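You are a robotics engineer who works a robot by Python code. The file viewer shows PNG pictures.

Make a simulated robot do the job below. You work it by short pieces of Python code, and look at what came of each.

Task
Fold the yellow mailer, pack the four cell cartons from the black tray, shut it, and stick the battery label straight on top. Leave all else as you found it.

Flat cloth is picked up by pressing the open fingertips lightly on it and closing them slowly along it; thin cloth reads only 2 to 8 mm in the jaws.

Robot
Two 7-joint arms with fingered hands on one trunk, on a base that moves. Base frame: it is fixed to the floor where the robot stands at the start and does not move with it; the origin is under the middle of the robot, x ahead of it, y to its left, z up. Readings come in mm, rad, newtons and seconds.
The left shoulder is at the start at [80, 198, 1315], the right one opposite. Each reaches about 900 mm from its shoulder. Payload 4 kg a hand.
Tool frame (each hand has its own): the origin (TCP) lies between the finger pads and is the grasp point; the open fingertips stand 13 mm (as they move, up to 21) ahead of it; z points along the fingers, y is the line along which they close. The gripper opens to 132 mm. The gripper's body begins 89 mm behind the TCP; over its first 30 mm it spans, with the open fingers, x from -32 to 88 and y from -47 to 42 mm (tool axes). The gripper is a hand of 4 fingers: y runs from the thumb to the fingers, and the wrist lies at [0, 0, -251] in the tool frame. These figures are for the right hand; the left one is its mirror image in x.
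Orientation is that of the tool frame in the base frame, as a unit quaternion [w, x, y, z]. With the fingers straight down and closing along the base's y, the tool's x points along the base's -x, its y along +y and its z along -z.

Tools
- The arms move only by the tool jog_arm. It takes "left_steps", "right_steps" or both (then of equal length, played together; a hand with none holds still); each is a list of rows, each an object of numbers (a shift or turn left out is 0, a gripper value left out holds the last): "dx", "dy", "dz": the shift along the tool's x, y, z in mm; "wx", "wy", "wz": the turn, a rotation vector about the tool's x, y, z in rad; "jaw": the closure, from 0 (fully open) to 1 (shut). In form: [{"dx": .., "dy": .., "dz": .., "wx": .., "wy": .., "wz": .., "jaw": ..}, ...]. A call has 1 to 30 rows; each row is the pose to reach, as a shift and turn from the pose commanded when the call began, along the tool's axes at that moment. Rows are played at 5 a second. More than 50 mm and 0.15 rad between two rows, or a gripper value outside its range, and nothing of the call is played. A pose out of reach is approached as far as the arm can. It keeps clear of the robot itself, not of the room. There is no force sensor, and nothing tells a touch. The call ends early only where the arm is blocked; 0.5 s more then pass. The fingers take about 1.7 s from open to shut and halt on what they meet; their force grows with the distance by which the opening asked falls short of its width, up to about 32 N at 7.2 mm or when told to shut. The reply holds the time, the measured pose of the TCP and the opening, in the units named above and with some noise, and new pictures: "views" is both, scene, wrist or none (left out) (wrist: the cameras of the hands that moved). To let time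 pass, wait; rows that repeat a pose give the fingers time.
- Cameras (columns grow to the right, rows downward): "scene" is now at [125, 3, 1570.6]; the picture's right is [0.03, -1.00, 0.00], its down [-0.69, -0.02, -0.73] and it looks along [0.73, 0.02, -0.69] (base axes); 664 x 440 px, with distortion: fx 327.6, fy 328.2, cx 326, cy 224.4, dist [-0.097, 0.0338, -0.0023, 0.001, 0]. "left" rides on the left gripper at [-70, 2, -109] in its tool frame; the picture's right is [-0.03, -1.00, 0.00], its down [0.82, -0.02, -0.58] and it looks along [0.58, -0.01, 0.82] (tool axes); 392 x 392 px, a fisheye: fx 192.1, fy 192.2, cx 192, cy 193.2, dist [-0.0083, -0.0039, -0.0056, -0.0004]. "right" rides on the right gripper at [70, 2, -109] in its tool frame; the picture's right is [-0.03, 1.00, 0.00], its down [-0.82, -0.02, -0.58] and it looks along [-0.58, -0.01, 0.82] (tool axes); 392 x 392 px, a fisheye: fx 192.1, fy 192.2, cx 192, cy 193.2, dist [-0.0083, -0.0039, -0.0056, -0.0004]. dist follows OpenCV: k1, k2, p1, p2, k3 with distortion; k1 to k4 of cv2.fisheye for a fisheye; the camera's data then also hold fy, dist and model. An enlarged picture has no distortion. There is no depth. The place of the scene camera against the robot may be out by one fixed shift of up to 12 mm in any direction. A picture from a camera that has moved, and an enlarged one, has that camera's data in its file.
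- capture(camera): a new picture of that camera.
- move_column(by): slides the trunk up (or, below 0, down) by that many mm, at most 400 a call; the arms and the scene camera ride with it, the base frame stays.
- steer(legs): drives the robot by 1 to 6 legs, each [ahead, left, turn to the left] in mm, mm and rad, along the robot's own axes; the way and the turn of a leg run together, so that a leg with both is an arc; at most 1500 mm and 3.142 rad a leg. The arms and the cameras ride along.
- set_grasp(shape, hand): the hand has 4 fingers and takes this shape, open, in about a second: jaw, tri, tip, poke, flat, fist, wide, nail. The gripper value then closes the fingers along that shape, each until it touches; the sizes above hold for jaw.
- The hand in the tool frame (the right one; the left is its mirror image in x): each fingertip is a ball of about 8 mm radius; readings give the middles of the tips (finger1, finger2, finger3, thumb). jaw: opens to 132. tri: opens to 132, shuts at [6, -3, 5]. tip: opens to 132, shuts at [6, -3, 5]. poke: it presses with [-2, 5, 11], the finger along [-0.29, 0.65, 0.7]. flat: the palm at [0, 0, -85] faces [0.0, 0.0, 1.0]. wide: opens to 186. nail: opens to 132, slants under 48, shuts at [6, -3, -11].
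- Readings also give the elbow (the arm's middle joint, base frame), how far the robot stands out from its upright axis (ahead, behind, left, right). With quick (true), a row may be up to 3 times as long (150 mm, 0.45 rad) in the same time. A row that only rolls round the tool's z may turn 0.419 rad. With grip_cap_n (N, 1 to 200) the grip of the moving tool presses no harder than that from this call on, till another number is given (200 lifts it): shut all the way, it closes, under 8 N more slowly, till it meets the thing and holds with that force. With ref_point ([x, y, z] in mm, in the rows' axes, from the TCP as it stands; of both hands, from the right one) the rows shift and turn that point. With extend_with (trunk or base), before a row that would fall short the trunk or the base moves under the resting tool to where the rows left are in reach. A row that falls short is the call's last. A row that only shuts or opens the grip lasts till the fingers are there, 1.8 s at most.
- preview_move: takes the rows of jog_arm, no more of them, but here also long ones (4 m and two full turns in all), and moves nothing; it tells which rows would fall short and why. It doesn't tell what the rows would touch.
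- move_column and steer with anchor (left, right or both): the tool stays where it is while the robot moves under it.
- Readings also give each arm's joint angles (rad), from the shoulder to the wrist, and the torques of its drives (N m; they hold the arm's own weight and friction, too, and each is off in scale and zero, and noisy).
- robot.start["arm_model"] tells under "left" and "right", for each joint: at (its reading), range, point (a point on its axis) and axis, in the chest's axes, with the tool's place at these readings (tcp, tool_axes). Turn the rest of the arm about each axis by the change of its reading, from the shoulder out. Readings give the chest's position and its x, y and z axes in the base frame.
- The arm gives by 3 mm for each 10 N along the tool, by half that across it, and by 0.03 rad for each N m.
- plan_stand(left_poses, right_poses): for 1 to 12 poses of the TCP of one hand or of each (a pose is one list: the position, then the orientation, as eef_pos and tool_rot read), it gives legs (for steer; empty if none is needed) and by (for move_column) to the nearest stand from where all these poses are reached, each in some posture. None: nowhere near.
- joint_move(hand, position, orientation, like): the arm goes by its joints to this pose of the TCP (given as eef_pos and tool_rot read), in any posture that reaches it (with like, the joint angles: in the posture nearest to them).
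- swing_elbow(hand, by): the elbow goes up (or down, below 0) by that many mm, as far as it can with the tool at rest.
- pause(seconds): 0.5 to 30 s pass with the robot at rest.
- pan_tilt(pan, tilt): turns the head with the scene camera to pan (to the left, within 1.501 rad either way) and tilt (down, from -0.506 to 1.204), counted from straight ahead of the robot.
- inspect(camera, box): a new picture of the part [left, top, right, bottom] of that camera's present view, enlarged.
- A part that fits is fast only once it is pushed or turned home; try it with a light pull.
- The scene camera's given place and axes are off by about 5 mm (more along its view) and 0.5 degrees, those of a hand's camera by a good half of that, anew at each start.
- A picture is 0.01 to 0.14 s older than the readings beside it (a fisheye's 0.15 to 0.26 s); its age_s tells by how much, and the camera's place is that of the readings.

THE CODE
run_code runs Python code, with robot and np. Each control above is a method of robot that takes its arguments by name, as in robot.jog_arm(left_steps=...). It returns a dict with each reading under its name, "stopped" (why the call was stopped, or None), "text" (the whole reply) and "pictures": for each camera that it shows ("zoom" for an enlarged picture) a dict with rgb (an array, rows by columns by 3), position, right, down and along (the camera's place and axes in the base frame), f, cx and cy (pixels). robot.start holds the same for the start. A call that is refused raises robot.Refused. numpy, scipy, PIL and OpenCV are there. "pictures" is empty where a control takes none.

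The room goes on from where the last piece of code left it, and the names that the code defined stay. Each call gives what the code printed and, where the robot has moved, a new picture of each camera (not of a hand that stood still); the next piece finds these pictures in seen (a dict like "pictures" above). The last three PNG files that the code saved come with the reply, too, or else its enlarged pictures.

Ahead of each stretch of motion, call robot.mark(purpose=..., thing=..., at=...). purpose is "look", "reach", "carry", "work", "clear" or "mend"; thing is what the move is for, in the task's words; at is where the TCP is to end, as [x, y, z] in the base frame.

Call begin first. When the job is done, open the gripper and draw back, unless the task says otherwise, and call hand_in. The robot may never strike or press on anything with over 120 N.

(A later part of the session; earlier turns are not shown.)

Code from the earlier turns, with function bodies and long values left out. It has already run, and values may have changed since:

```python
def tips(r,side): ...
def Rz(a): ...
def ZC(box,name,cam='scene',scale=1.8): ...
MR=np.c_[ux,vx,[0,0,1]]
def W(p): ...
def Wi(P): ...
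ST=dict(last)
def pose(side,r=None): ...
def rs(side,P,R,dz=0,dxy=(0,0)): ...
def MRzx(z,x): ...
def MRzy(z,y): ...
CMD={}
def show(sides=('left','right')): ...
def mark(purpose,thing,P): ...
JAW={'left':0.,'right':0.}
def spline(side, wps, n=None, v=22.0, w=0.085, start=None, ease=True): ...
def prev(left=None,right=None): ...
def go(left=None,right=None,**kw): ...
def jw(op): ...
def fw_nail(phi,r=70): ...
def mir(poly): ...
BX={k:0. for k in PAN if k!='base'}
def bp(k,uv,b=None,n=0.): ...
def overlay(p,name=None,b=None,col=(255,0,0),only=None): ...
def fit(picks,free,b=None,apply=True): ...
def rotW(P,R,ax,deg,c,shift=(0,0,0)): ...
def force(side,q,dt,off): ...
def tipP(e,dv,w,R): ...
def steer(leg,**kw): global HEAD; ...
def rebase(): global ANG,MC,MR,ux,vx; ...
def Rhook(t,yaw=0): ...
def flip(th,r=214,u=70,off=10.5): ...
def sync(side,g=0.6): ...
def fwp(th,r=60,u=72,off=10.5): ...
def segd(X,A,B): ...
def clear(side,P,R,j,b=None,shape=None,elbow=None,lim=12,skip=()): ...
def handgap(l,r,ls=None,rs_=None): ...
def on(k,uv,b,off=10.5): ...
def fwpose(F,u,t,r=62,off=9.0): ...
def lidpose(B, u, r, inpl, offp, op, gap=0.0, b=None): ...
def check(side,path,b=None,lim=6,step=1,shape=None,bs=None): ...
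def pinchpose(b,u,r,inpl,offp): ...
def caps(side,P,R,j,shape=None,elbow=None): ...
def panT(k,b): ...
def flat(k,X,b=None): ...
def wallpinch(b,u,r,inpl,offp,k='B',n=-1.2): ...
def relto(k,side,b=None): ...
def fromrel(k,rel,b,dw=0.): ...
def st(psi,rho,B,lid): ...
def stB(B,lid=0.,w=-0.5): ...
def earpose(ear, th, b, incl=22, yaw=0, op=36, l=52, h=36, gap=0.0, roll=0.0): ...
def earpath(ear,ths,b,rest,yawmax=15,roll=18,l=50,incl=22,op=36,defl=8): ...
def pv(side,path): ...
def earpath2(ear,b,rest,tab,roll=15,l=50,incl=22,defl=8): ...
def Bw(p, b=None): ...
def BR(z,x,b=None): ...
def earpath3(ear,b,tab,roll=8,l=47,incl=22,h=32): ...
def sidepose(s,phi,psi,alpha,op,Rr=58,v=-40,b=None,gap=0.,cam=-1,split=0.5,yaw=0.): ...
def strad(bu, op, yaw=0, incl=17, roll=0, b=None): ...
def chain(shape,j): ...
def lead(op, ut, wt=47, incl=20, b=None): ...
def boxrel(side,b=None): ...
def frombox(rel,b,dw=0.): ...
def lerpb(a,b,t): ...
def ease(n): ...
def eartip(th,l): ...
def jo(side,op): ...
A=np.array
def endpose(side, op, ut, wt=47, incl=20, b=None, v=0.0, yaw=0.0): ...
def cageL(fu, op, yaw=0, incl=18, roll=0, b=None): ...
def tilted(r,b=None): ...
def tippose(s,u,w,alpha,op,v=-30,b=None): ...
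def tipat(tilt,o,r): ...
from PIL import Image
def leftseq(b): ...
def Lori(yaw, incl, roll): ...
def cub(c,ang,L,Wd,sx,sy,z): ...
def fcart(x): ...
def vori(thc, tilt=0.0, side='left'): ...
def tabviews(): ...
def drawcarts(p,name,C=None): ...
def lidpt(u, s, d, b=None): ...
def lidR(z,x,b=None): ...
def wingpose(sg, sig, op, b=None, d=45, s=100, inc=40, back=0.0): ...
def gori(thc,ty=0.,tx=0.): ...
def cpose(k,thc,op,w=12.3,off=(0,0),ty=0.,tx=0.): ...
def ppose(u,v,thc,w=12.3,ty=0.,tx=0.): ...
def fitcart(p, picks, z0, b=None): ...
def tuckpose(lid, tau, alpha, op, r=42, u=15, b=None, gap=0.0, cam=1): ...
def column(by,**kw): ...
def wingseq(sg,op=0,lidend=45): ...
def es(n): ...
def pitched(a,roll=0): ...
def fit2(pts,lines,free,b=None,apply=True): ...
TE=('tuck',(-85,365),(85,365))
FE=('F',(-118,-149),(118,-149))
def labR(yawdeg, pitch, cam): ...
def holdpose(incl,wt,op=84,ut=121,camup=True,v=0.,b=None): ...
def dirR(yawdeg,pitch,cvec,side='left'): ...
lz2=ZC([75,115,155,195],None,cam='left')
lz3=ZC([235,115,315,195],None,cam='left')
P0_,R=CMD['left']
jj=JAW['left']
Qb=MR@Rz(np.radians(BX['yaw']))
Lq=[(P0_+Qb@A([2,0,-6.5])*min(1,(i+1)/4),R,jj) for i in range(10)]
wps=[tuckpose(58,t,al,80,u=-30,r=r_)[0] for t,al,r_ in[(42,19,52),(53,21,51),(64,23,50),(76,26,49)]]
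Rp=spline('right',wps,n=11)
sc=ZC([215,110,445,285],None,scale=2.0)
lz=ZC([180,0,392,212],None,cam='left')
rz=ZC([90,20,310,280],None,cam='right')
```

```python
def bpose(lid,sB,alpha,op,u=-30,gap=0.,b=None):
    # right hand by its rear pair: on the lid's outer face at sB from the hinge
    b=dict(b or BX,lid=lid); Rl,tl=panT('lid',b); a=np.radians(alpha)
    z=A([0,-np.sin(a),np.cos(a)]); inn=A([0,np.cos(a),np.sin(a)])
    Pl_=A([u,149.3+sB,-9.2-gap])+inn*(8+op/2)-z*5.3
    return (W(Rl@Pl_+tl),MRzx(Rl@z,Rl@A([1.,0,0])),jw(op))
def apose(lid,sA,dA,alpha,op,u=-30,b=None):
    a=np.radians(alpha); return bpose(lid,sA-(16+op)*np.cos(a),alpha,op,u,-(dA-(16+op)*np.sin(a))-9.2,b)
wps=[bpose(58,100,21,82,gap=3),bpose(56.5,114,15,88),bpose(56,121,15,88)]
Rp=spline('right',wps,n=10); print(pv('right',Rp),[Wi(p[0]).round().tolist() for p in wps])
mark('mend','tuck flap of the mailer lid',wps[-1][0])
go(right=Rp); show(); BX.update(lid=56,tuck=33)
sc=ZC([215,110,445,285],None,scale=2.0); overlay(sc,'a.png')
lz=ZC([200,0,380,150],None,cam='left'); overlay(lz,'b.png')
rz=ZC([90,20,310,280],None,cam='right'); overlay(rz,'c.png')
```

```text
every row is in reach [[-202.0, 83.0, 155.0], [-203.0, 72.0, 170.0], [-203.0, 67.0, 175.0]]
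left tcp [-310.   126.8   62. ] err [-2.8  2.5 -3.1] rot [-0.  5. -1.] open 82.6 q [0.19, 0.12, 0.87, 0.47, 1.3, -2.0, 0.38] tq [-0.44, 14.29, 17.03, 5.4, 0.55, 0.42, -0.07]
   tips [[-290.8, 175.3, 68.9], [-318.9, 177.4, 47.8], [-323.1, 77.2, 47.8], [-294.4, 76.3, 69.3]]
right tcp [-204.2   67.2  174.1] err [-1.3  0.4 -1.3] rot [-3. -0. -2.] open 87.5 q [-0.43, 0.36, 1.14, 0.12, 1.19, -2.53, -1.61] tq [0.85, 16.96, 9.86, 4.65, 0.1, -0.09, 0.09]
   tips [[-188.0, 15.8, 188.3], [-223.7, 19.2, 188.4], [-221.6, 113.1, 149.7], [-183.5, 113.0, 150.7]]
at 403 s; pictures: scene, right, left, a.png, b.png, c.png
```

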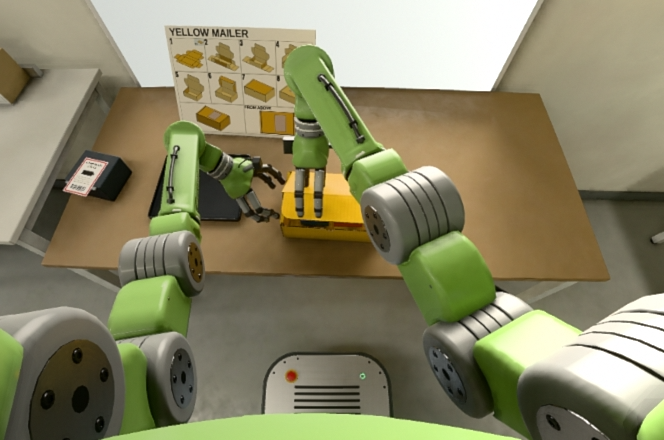

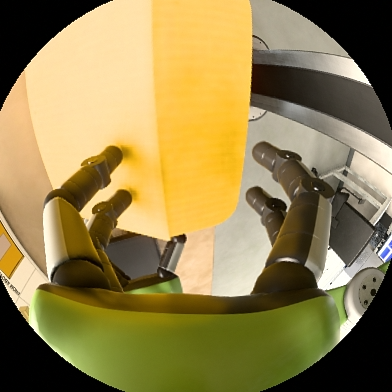

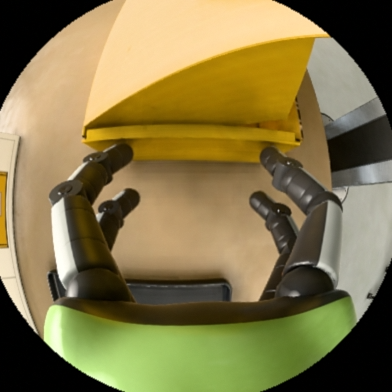

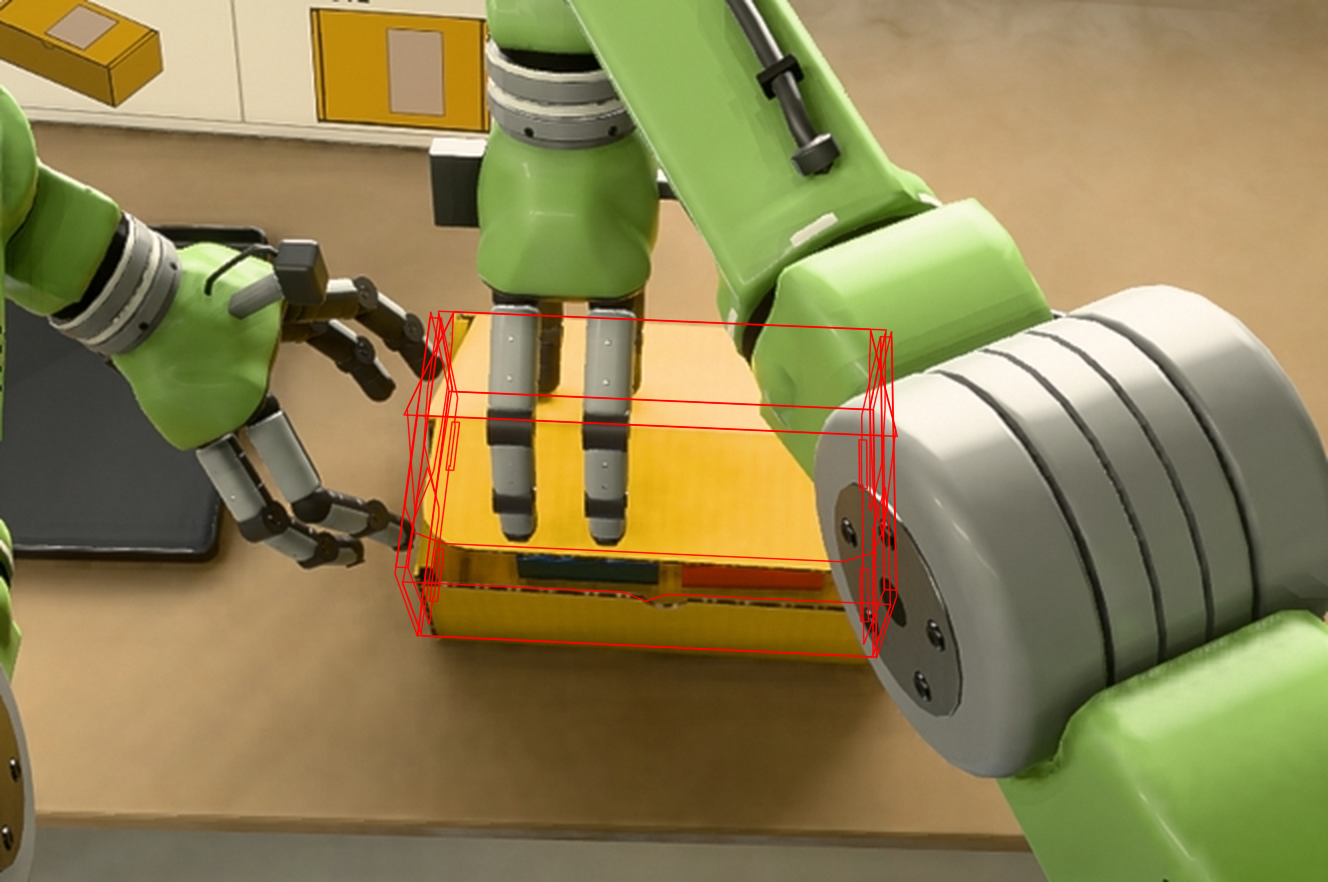

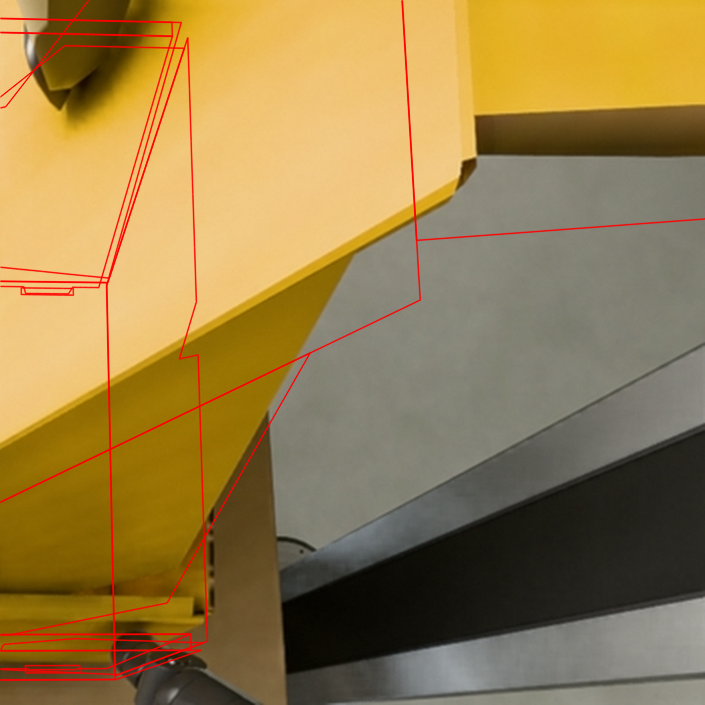

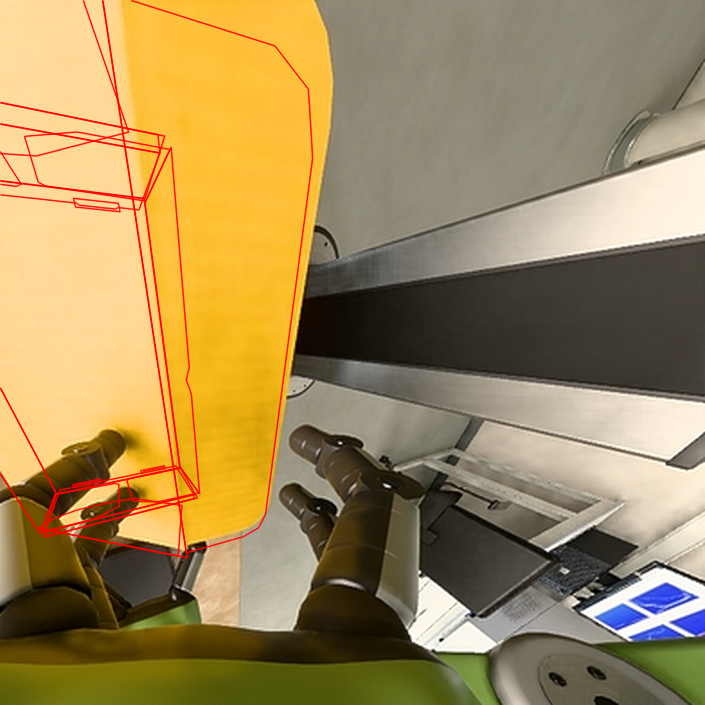

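```python
sz=ZC([265,160,345,250],'a.png',scale=2.0)
lz=ZC([70,20,340,200],'b.png',cam='left')
```

```text
at 403 s; pictures: a.png, b.png
```

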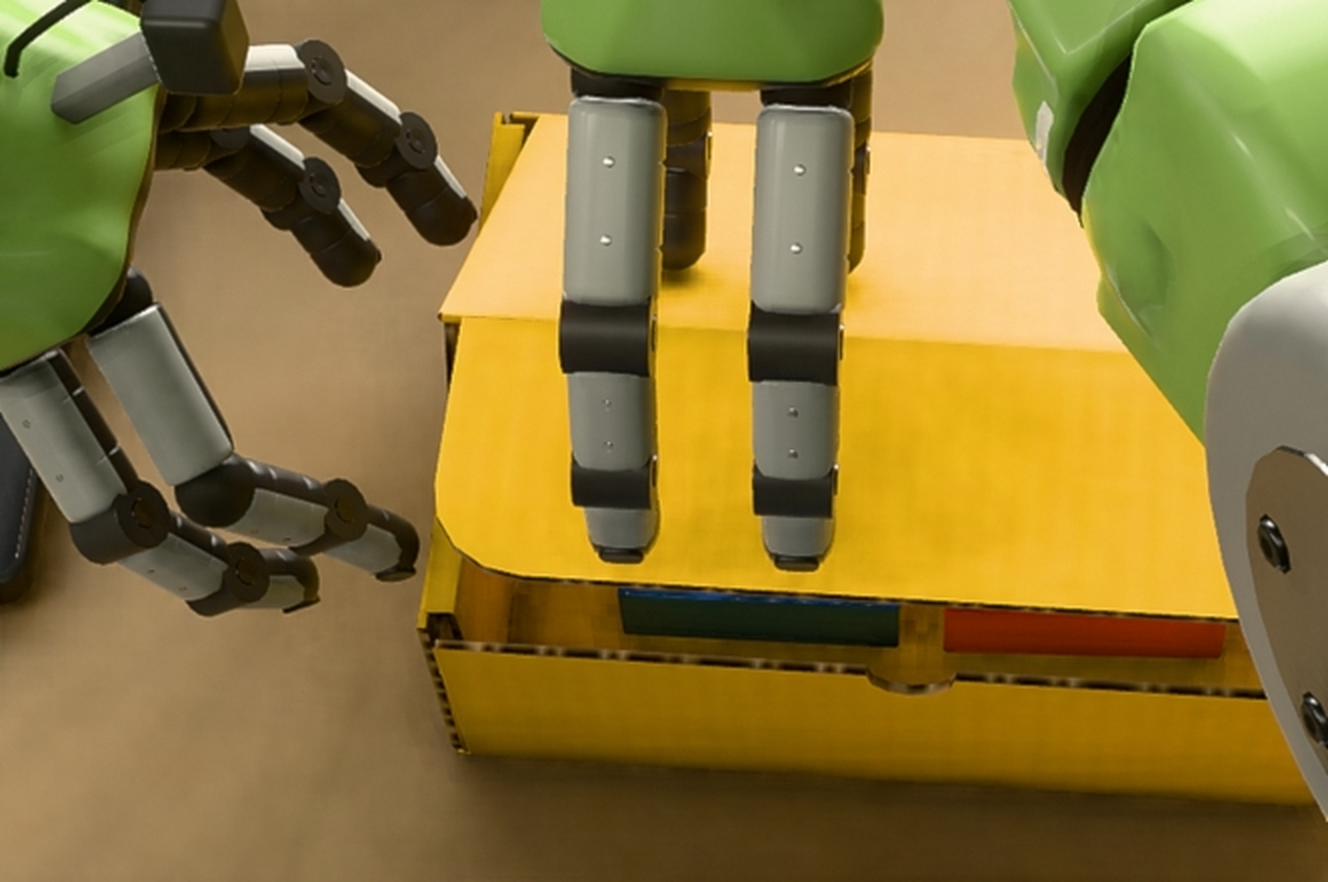

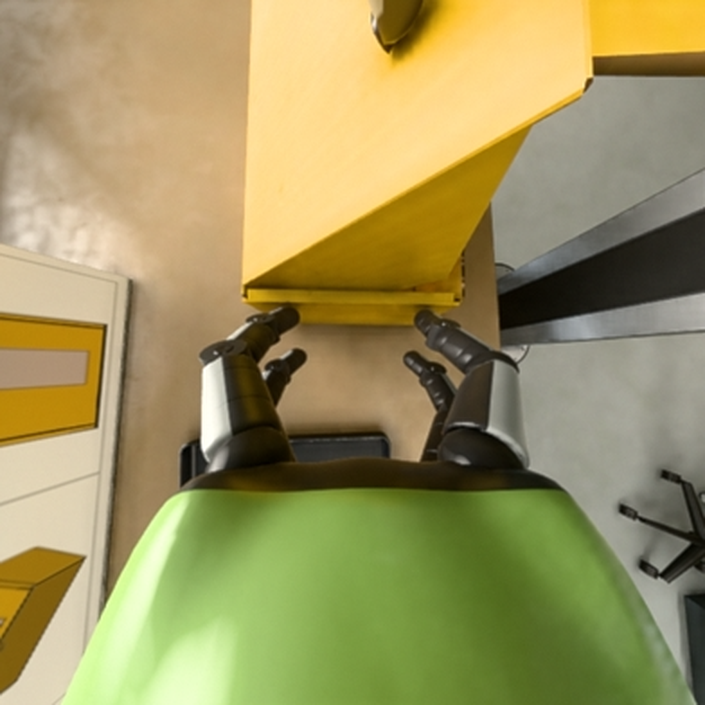

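```python
TC=('tuck',(-100,299),(100,299))
fit2([(sz,'lid',(-110,299),(441,317)),(sz,'B',(-118.3,149),(507,115)),(sz,'oL',(-194.5,-77.6),(421,628)),(sz,'oL',(-120.5,-77),(461,751)),(sz,'F',(0,-138.7),(910,690)),(sz,'F',(-118.3,-149),(437,645)),(lz,'lid',(-110,299),(588,84)),(lz,'B',(-118.3,149),(245,297)),(lz,'F',(-118.3,-149),(463,299))],
     [(sz,*TE,(560,579)),(sz,*TE,(1200,616)),(sz,*FE,(1230,692)),(sz,*TC,(1100,350)),(rz,*TE,(325,160)),(rz,*TE,(282,440)),(rz,*TC,(135,120)),(rz,*TC,(172,470)),(lz,'tuck',(-104,299),(-103.5,347),(700,66))],['u','v','yaw','lid','tuck','B','F'],b=dict(BX,u=BX['u']+10))
overlay(sz,'a.png'); overlay(rz,'c.png')
print([flat('lid',t).round(1).tolist() for t in tips(ST,'right')],[flat('tuck',t).round(1).tolist() for t in tips(ST,'right')[:2]])
print([flat('base',t).round(1).tolist() for t in tips(ST,'left')])
# a stop behind the back wall instead?
for inc,tu in((50,25),(58,10)):
    a=np.radians(inc); R=BR((np.cos(a),0,-np.sin(a)),(0,0,-1)); P=Bw((tu,79+47,38))
    print(inc,rs('left',P,R),clear('left',P,R,1.,lim=12)); print(pv('left',spline('left',[(Bw((-170,110,100)),None,1.),(P,R,1.)])))
```

```text
{'u': -160.2, 'v': 123.2, 'yaw': -2.2, 'lid': 53.2, 'tuck': 35.1, 'B': 89.8, 'F': 85.9} res [0, 0, 0, 4, -2, 0, 0, 0, 3, -1, -4, 1, -4, -3, 0, 1, -1, 1, 0, 1, 1, -2, 2, 3, 0, -6, 3]
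[[-23.7, 366.7, 18.9], [-59.5, 365.1, 17.7], [-61.0, 266.8, -7.9], [-22.9, 266.3, -9.5]] [[-23.7, 365.3, -23.5], [-59.5, 363.2, -23.6]]
[[-132.4, 47.1, 68.9], [-160.6, 48.1, 47.8], [-161.0, -52.2, 47.8], [-132.3, -52.0, 69.3]]
50 none | none {'B:prox-': 0, 'lid:prox-': 1}
left hand would fall short: row 7, 8, 9, 10, 11, 12, 13, 14, 15, 16, 17, 18 (row 7: the arm is stretched; short by 8.0 mm and 0.0 rad; the last pose is in reach with the trunk moved by -100.0 mm; with extend_with the robot looks f
58 none | none {'B:prox-': 0, 'lid:prox-': 1}
left hand would fall short: row 7, 8, 9, 10, 11, 12, 13, 14, 15, 16, 17 (row 7: the arm is stretched; short by 8.0 mm and 0.0 rad; the last pose is in reach with the trunk moved by -100.0 mm; with extend_with the robot looks for a
at 403 s; pictures: scene, a.png, c.png
```

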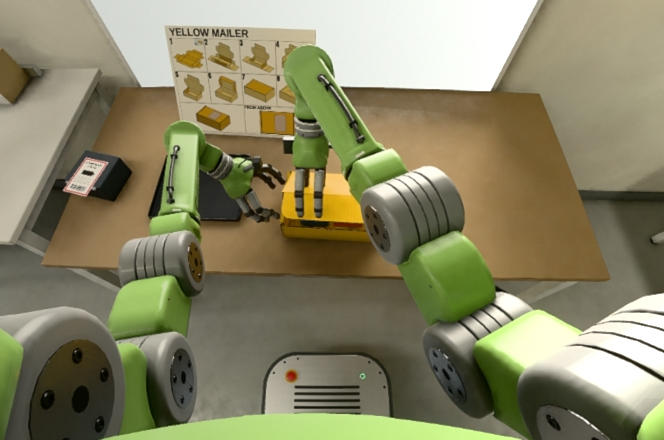

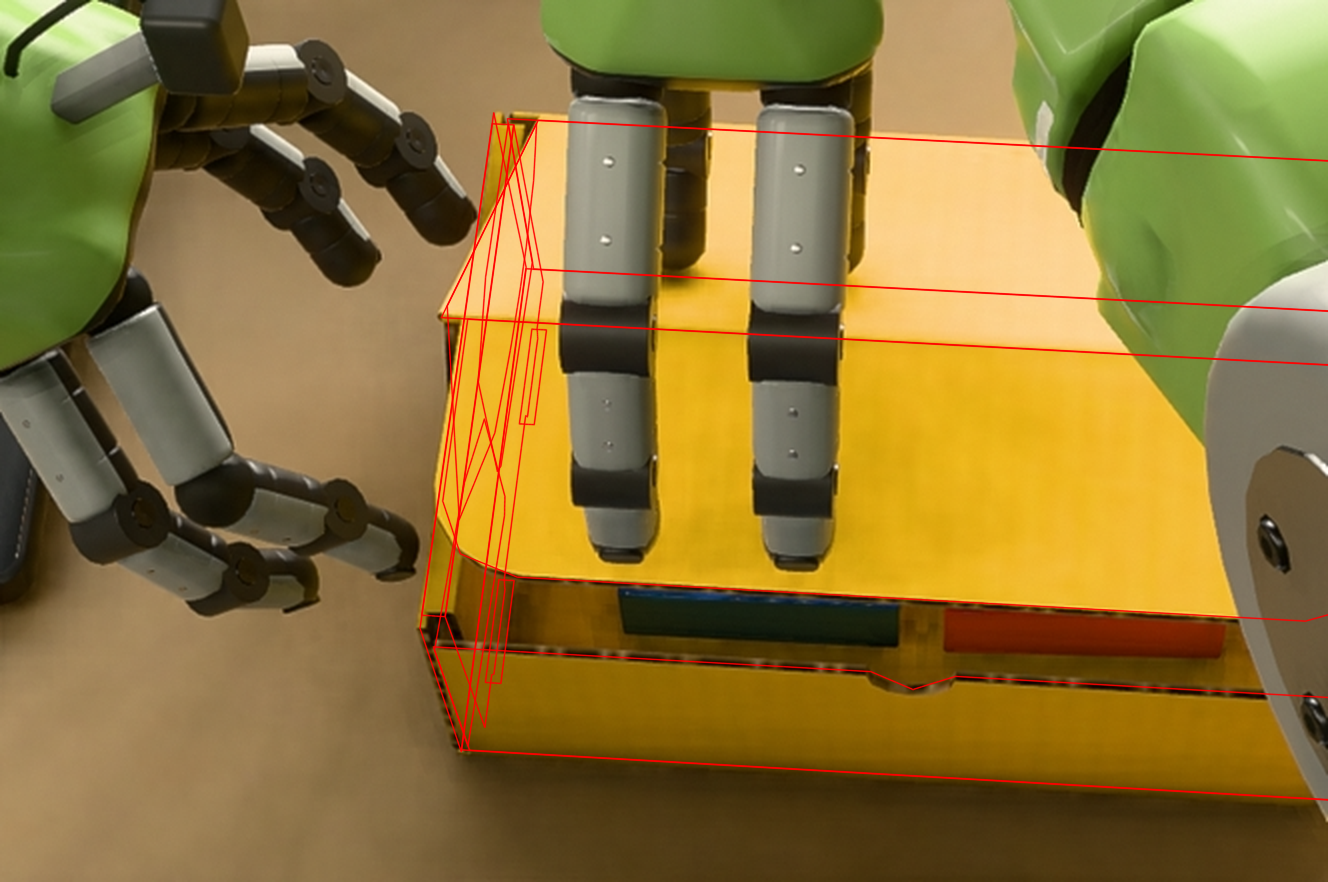

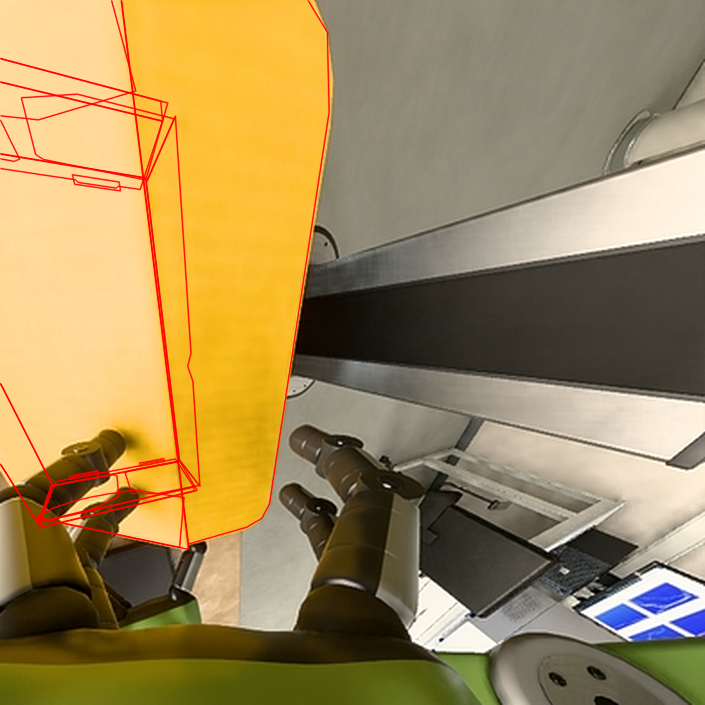

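```python
CMD['left']=(pose('left')[0],CMD['left'][1]); CMD['right']=(CMD['right'][0]+MR@A([-1,0.4,-1]),CMD['right'][1])
def hpl(ut,wt): return endpose('left',84,ut,wt,52,v=-4,yaw=0.8)
Lq=spline('left',[hpl(133,86),hpl(126,92),hpl(119.3,88),hpl(119.0,82),hpl(118.5,75.5)],n=10)
def hook(tau,alpha,op,lid,c=None,b=None,u=-38,push=0.):
    # front pair's pads on the flap's edge, the contact normal along the line to the lid's hinge
    t=np.radians(tau); E=A([149.7+66*np.cos(t),66*np.sin(t)]); ph=np.arctan2(E[1],E[0])-np.radians(c or 0)
    Ac=E+(9-push)*A([np.cos(ph),np.sin(ph)]); return apose(lid,Ac[0],Ac[1],alpha,op,u,b),Ac
H0,Ac=hook(35,26,88,53.2,push=-2.5); print(Ac,np.degrees(np.arcsin((Ac[1]+9.2)/104)))
Rp=spline('right',[apose(53.2,219,27,20.5,88,-39),H0],n=10)
check('right',Rp[-1:],lim=8); print(prev(Lq,Rp)[:30])
mark('mend','tuck flap of the mailer lid',H0[0])
go(left=Lq,right=Rp); show()
print([flat('base',t).round(1).tolist() for t in tips(ST,'left')])
print([flat('lid',t).round(1).tolist() for t in tips(ST,'right')],[flat('tuck',t).round(1).tolist() for t in tips(ST,'right')[:2]])
sz=ZC([265,160,345,250],None,scale=2.0); overlay(sz,'a.png')
rz=ZC([200,110,320,260],None,cam='right'); overlay(rz,'c.png')
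```

```text
[215.1  40. ] 28.20708572683529
   right 0 {'lid:tip-': -4, 'tuck:tip+': 2}
every row is in reach
left fin
left tcp [-295.3  123.7   74.6] err [ 0.9 -0.5  6. ] rot [ 9. -5.  1.] open 82.0 q [0.17, 0.05, 0.94, 0.5, 1.31, -2.0, 0.43] tq [-0.52, 8.99, 10.97, 2.86, -0.81, -0.29, 0.03]
   tips [[-276.9, 172.0, 81.9], [-305.3, 174.3, 60.8], [-307.0, 74.0, 59.8], [-278.5, 73.5, 81.6]]
right tcp [-200.    58.   166.6] err [0.7 0.3 1.1] rot [ 0.  1. -1.] open 88.1 q [-0.47, 0.05, 1.32, 0.37, 1.04, -2.44, -1.64] tq [0.81, 13.3, 9.5, 4.24, 0.07, -0.14, 0.09]
   tips [[-184.4, 4.7, 171.4], [-220.1, 8.4, 171.9], [-216.2, 108.7, 152.4], [-179.5, 107.8, 152.4]]
[[-118.5, 44.3, 81.9], [-146.9, 45.5, 60.8], [-144.8, -54.8, 59.8], [-116.3, -54.2, 81.6]]
[[-19.7, 365.3, 39.0], [-55.5, 363.7, 37.2], [-55.4, 271.8, -7.5], [-18.7, 271.4, -7.8]] [[-19.7, 375.7, -6.2], [-55.5, 373.3, -6.8]]
at 406 s; pictures: scene, right, left, a.png, c.png
```

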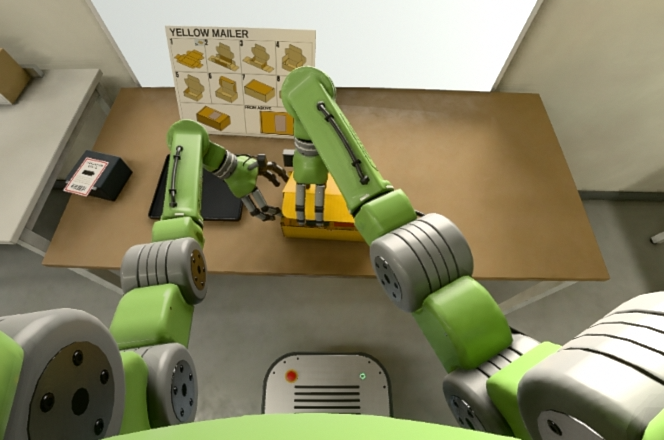

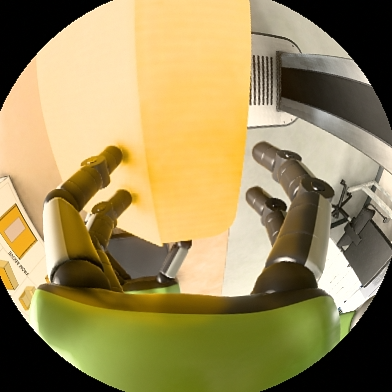

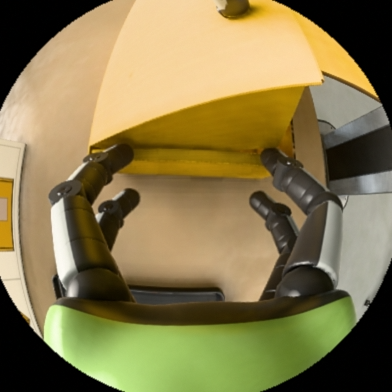

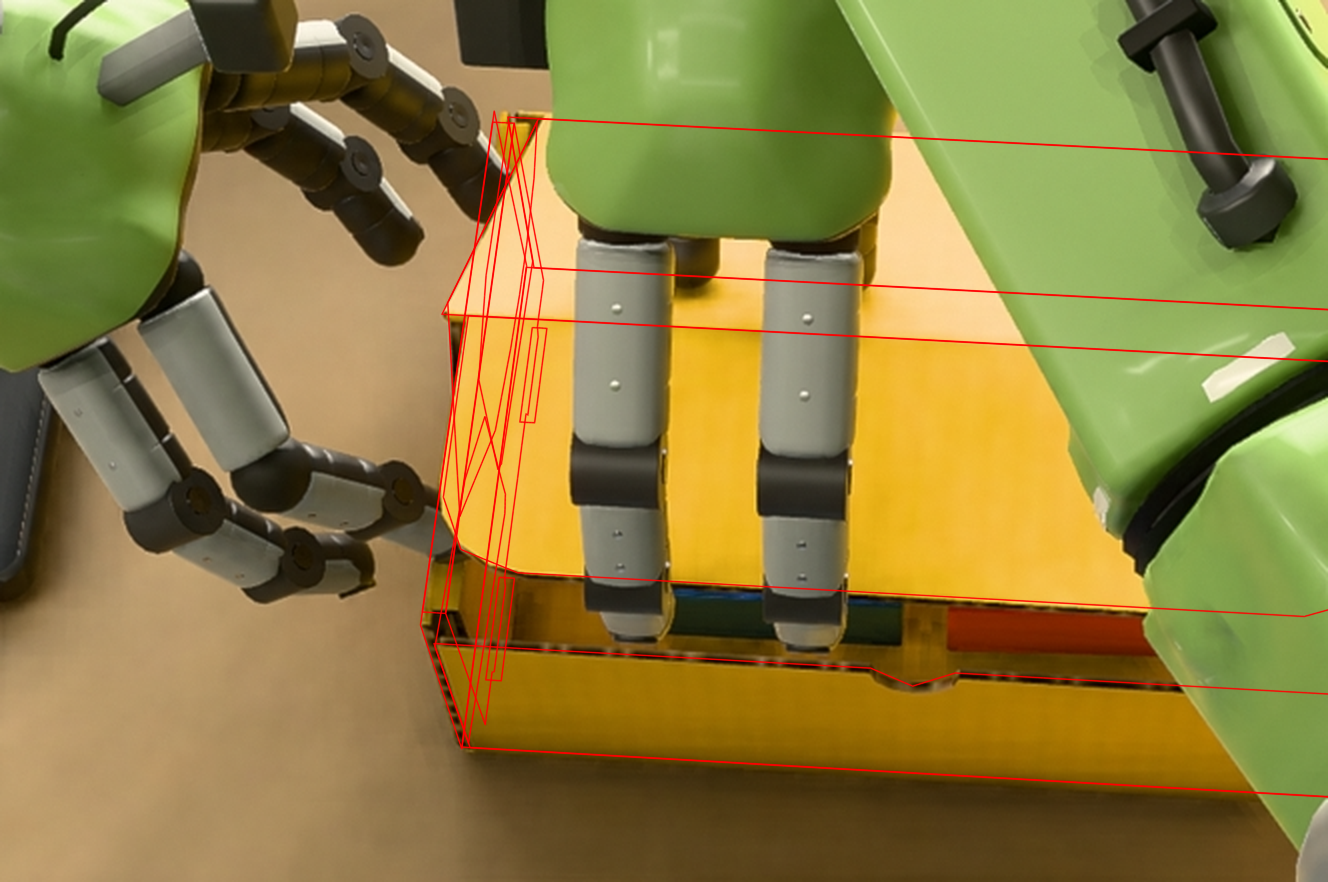

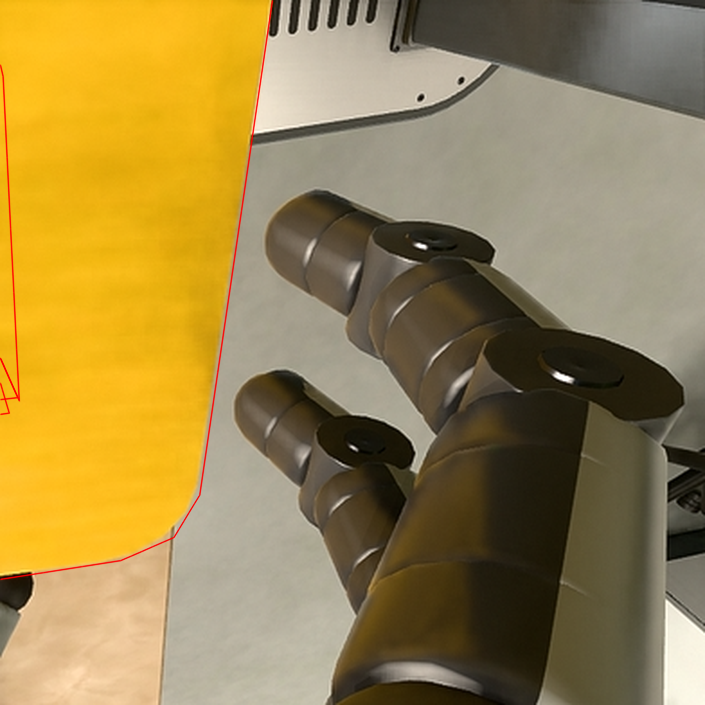

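```python
Bb=dict(BX,B=86.5)
def hk(tau,lid,op=88,push=0.,dal=-1.2,b=None):
    _,Ac=hook(tau,30,op,lid,b=b or Bb,push=push); al=np.degrees(np.arcsin((Ac[1]+9.2)/(16+op)))+dal
    return hook(tau,al,op,lid,b=b or Bb,push=push)[0]
wps=[hk(40,56.5,push=.5),hk(50,56.5,push=1),hk(62,56.5,push=1),hk(76,56.5,push=1)]
Rp=spline('right',wps,n=12); print(pv('right',Rp),[Wi(p[0]).round().tolist() for p in wps])
mark('work','tuck flap of the mailer lid',wps[-1][0])
go(right=Rp); show(); BX.update(B=86.5,lid=56.5,tuck=76)
sz=ZC([265,160,345,250],None,scale=2.0); overlay(sz,'a.png')
lz=ZC([200,0,392,180],None,cam='left'); overlay(lz,'b.png')
rz=ZC([90,20,310,280],None,cam='right'); overlay(rz,'c.png')
```

```text
every row is in reach [[-200.0, 65.0, 162.0], [-200.0, 67.0, 155.0], [-200.0, 70.0, 146.0], [-200.0, 78.0, 137.0]]
left tcp [-295.7  123.8   75.7] err [ 0.6 -0.4  7.1] rot [ 5. -6.  8.] open 83.5 q [0.17, 0.05, 0.94, 0.49, 1.31, -2.0, 0.44] tq [-1.39, 8.88, 10.68, 3.34, -0.85, -0.18, -0.14]
   tips [[-277.9, 173.6, 83.8], [-306.0, 174.3, 61.7], [-307.1, 74.0, 61.1], [-279.3, 73.4, 82.2]]
right tcp [-200.2   75.1  138.5] err [-0.3 -2.6  1.9] rot [ 0. -3. -2.] open 88.5 q [-0.55, -0.21, 1.24, 0.8, 0.63, -2.1, -1.82] tq [1.5, 11.39, 9.85, 5.24, -0.92, 0.2, 0.07]
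   tips [[-184.5, 23.2, 125.2], [-220.0, 25.4, 125.6], [-216.4, 128.8, 141.9], [-179.6, 126.6, 142.4]]
at 409 s; pictures: scene, right, a.png, b.png, c.png
```

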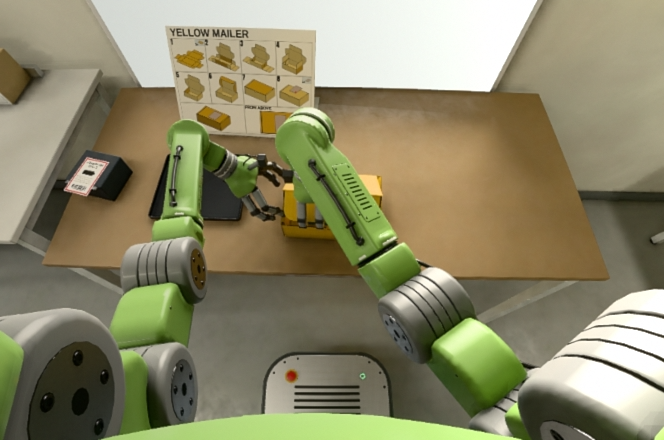

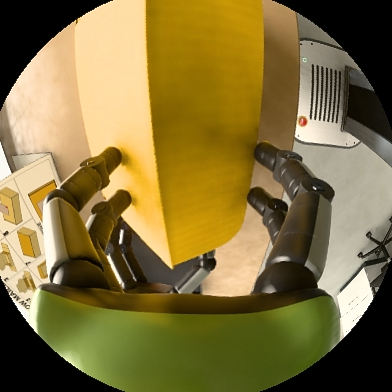

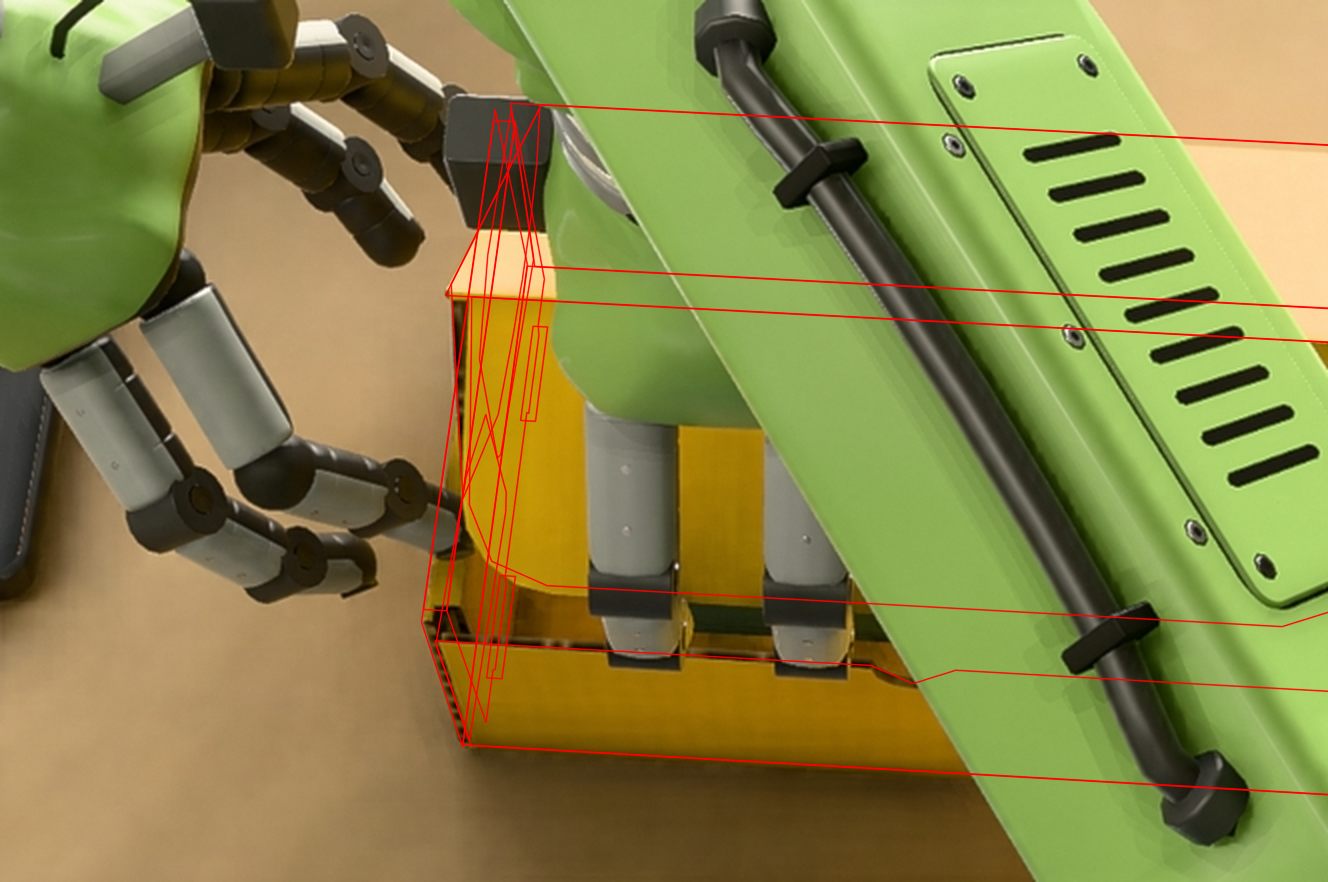

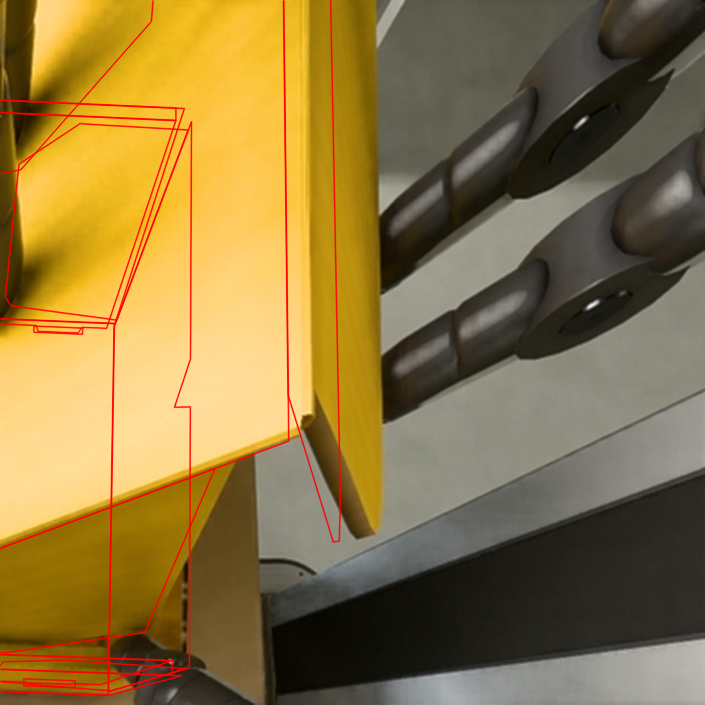

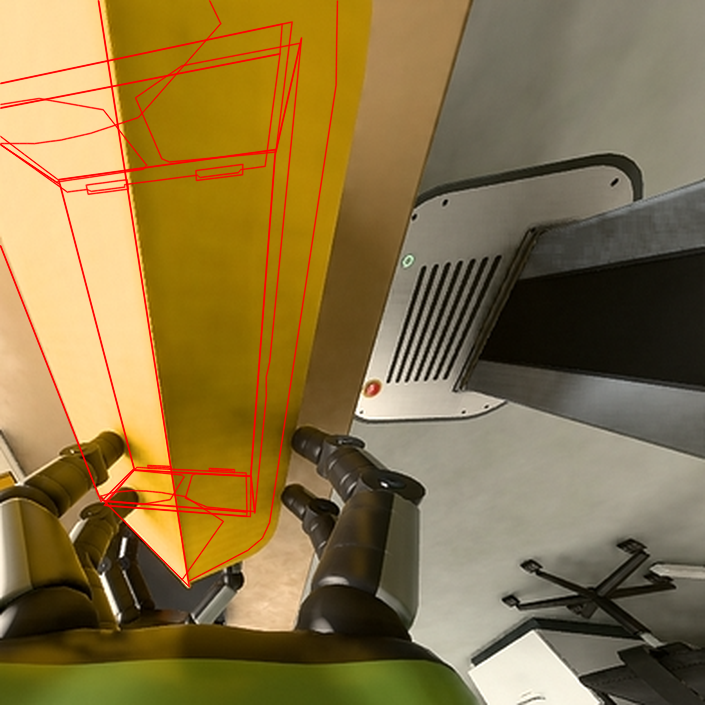

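```python
wps=[hk(86,56.5,push=2),hk(97,57,push=2.5),hk(108,58,push=3)]
Rp=spline('right',wps,n=9); print(pv('right',Rp),[Wi(p[0]).round().tolist() for p in wps])
go(right=Rp); show(); BX.update(lid=58,tuck=107)
print([flat('base',t).round(1).tolist() for t in tips(ST,'right')])
sz=ZC([265,160,345,250],None,scale=2.0); overlay(sz,'a.png')
lz=ZC([200,0,392,180],None,cam='left'); overlay(lz,'b.png')
rz=ZC([90,20,310,280],None,cam='right'); overlay(rz,'c.png')
```

```text
every row is in reach [[-200.0, 86.0, 129.0], [-199.0, 97.0, 120.0], [-199.0, 108.0, 111.0]]
left tcp [-294.8  124.1   75.4] err [ 1.5 -0.1  6.8] rot [ 4. -6.  3.] open 84.0 q [0.17, 0.05, 0.94, 0.49, 1.31, -2.0, 0.44] tq [-1.67, 7.93, 10.65, 2.97, -0.78, -0.35, -0.06]
   tips [[-276.8, 173.7, 83.4], [-304.8, 174.5, 61.3], [-306.4, 74.3, 60.8], [-277.9, 74.0, 82.5]]
right tcp [-198.8  107.   114.8] err [ 0.  -1.5  3.7] rot [ 5. -2. -0.] open 86.7 q [-0.52, -0.08, 1.1, 0.74, 0.56, -1.98, -1.92] tq [1.03, 11.25, 8.78, 4.55, -0.44, 0.05, 0.08]
   tips [[-182.6, 56.9, 102.2], [-218.7, 58.6, 100.9], [-214.3, 160.1, 118.7], [-178.2, 158.6, 119.1]]
[[-19.9, -67.2, 102.2], [-56.0, -66.8, 100.9], [-55.4, 34.8, 118.7], [-19.3, 34.6, 119.1]]
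at 411 s; pictures: scene, right, a.png, b.png, c.png
```

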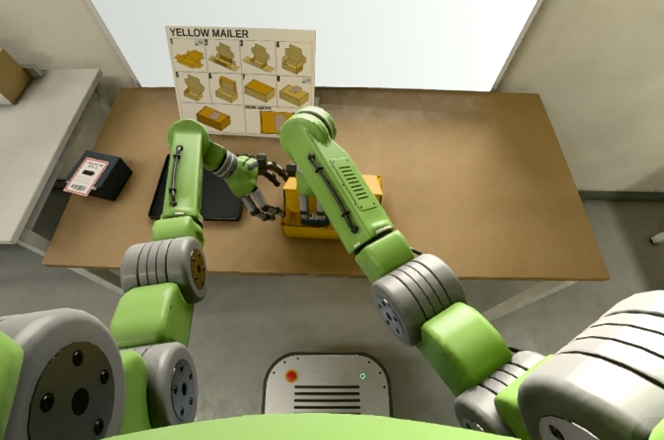

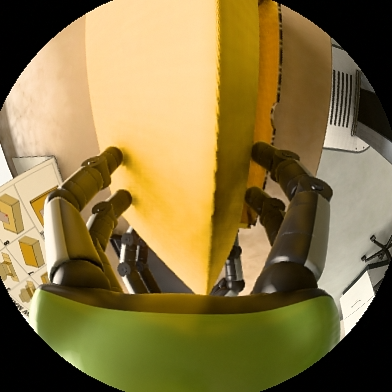

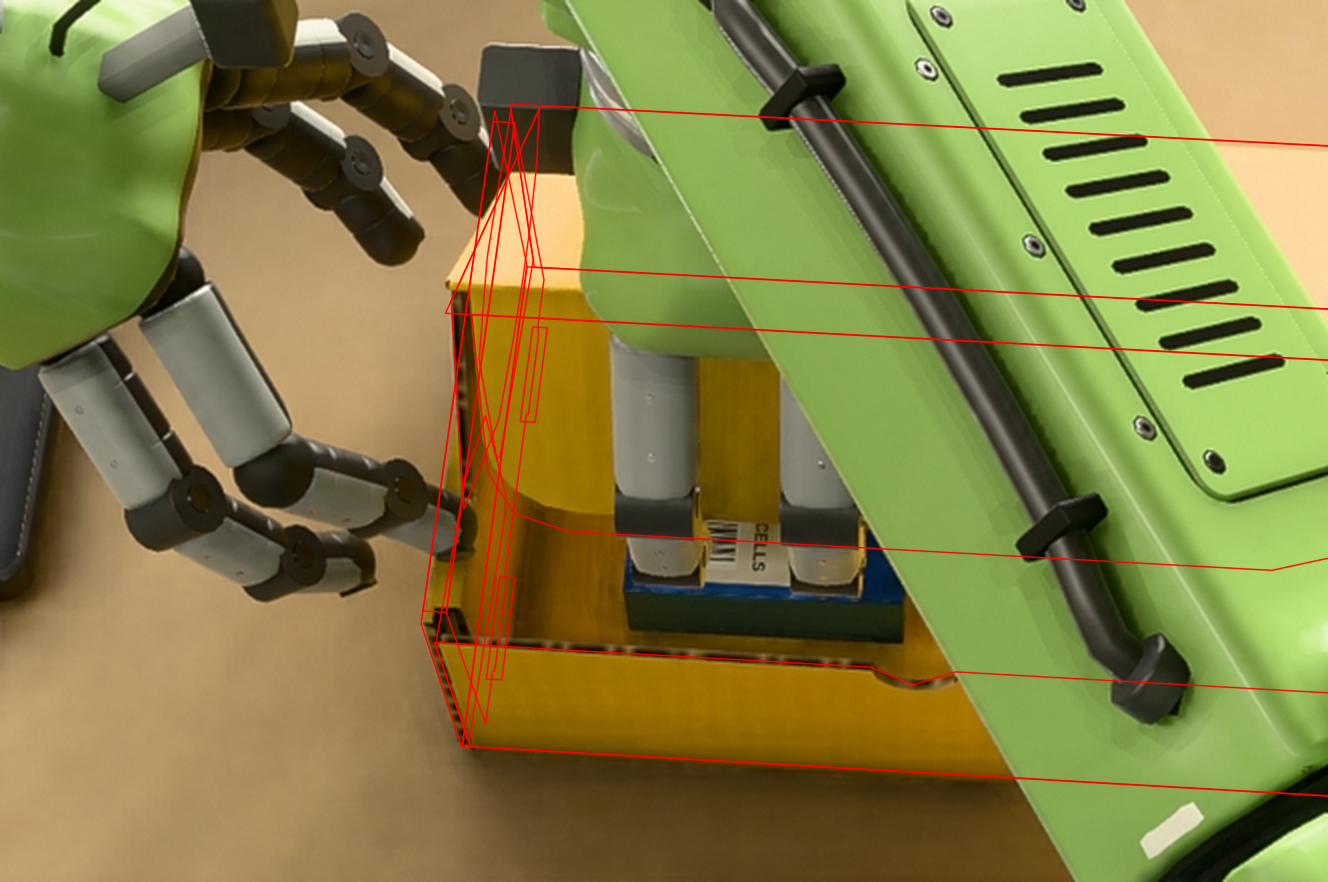

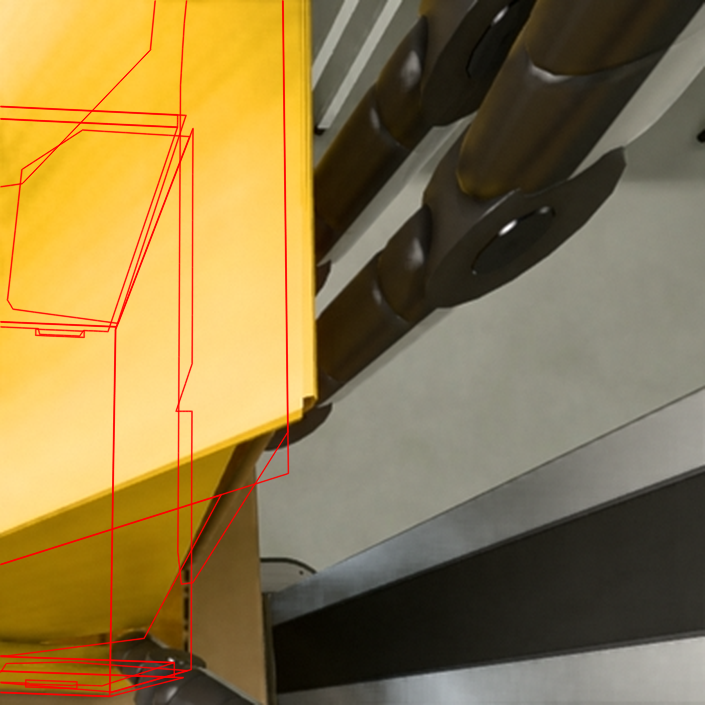

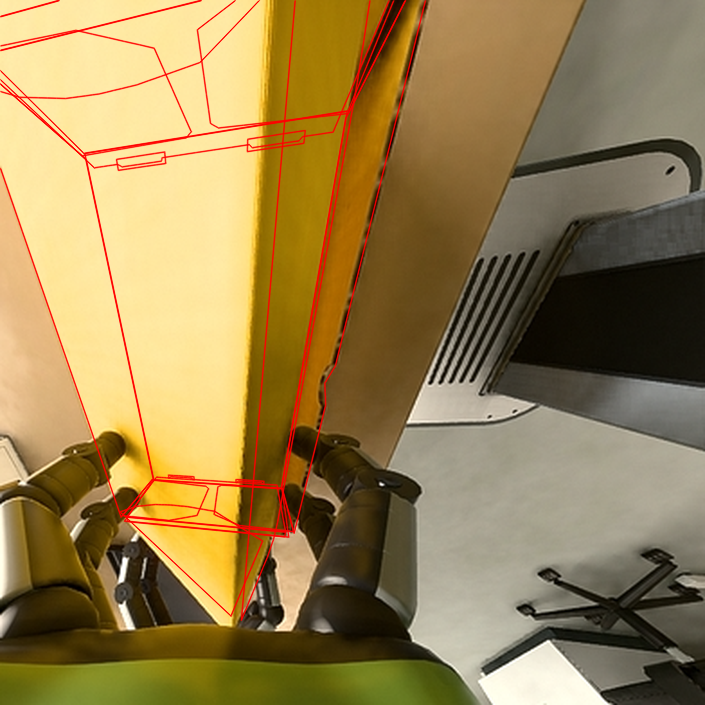

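```python
import inspect as _insp
print(BX); print(Bb)
show()
sc=ZC([215,110,445,285],None,scale=2.0); overlay(sc,'a.png')
```

```text
{'F': 85.91265002960867, 'B': 86.5, 'lid': 58, 'tuck': 107, 'eFR': 90, 'eBR': 91, 'wR': 88, 'oR': 89.71168246780125, 'sR': 90.3, 'iR': 88.8, 'eFL': 92.04146281806322, 'eBL': 89, 'wL': 88, 'oL': 88.88522771127305, 'sL': 91.1, 'iL': 88.8, 'u': -160.20910214263543, 'v': 123.23225960253785, 'w': 0, 'yaw': -2.1760311541780566, 'pitch': 0, 'roll': 0}
{'F': 85.91265002960867, 'B': 86.5, 'lid': 53.24157420114894, 'tuck': 35.14547428922147, 'eFR': 90, 'eBR': 91, 'wR': 88, 'oR': 89.71168246780125, 'sR': 90.3, 'iR': 88.8, 'eFL': 92.04146281806322, 'eBL': 89, 'wL': 88, 'oL': 88.88522771127305, 'sL': 91.1, 'iL': 88.8, 'u': -160.20910214263543, 'v': 123.23225960253785, 'w': 0, 'yaw': -2.1760311541780566, 'pitch': 0, 'roll': 0}
left tcp [-294.8  124.1   75.4] err [ 1.5 -0.1  6.8] rot [ 4. -6.  3.] open 84.0 q [0.17, 0.05, 0.94, 0.49, 1.31, -2.0, 0.44] tq [-1.67, 7.93, 10.65, 2.97, -0.78, -0.35, -0.06]
   tips [[-276.8, 173.7, 83.4], [-304.8, 174.5, 61.3], [-306.4, 74.3, 60.8], [-277.9, 74.0, 82.5]]
right tcp [-198.8  107.   114.8] err [ 0.  -1.5  3.7] rot [ 5. -2. -0.] open 86.7 q [-0.52, -0.08, 1.1, 0.74, 0.56, -1.98, -1.92] tq [1.03, 11.25, 8.78, 4.55, -0.44, 0.05, 0.08]
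   tips [[-182.6, 56.9, 102.2], [-218.7, 58.6, 100.9], [-214.3, 160.1, 118.7], [-178.2, 158.6, 119.1]]
at 411 s; pictures: a.png
```

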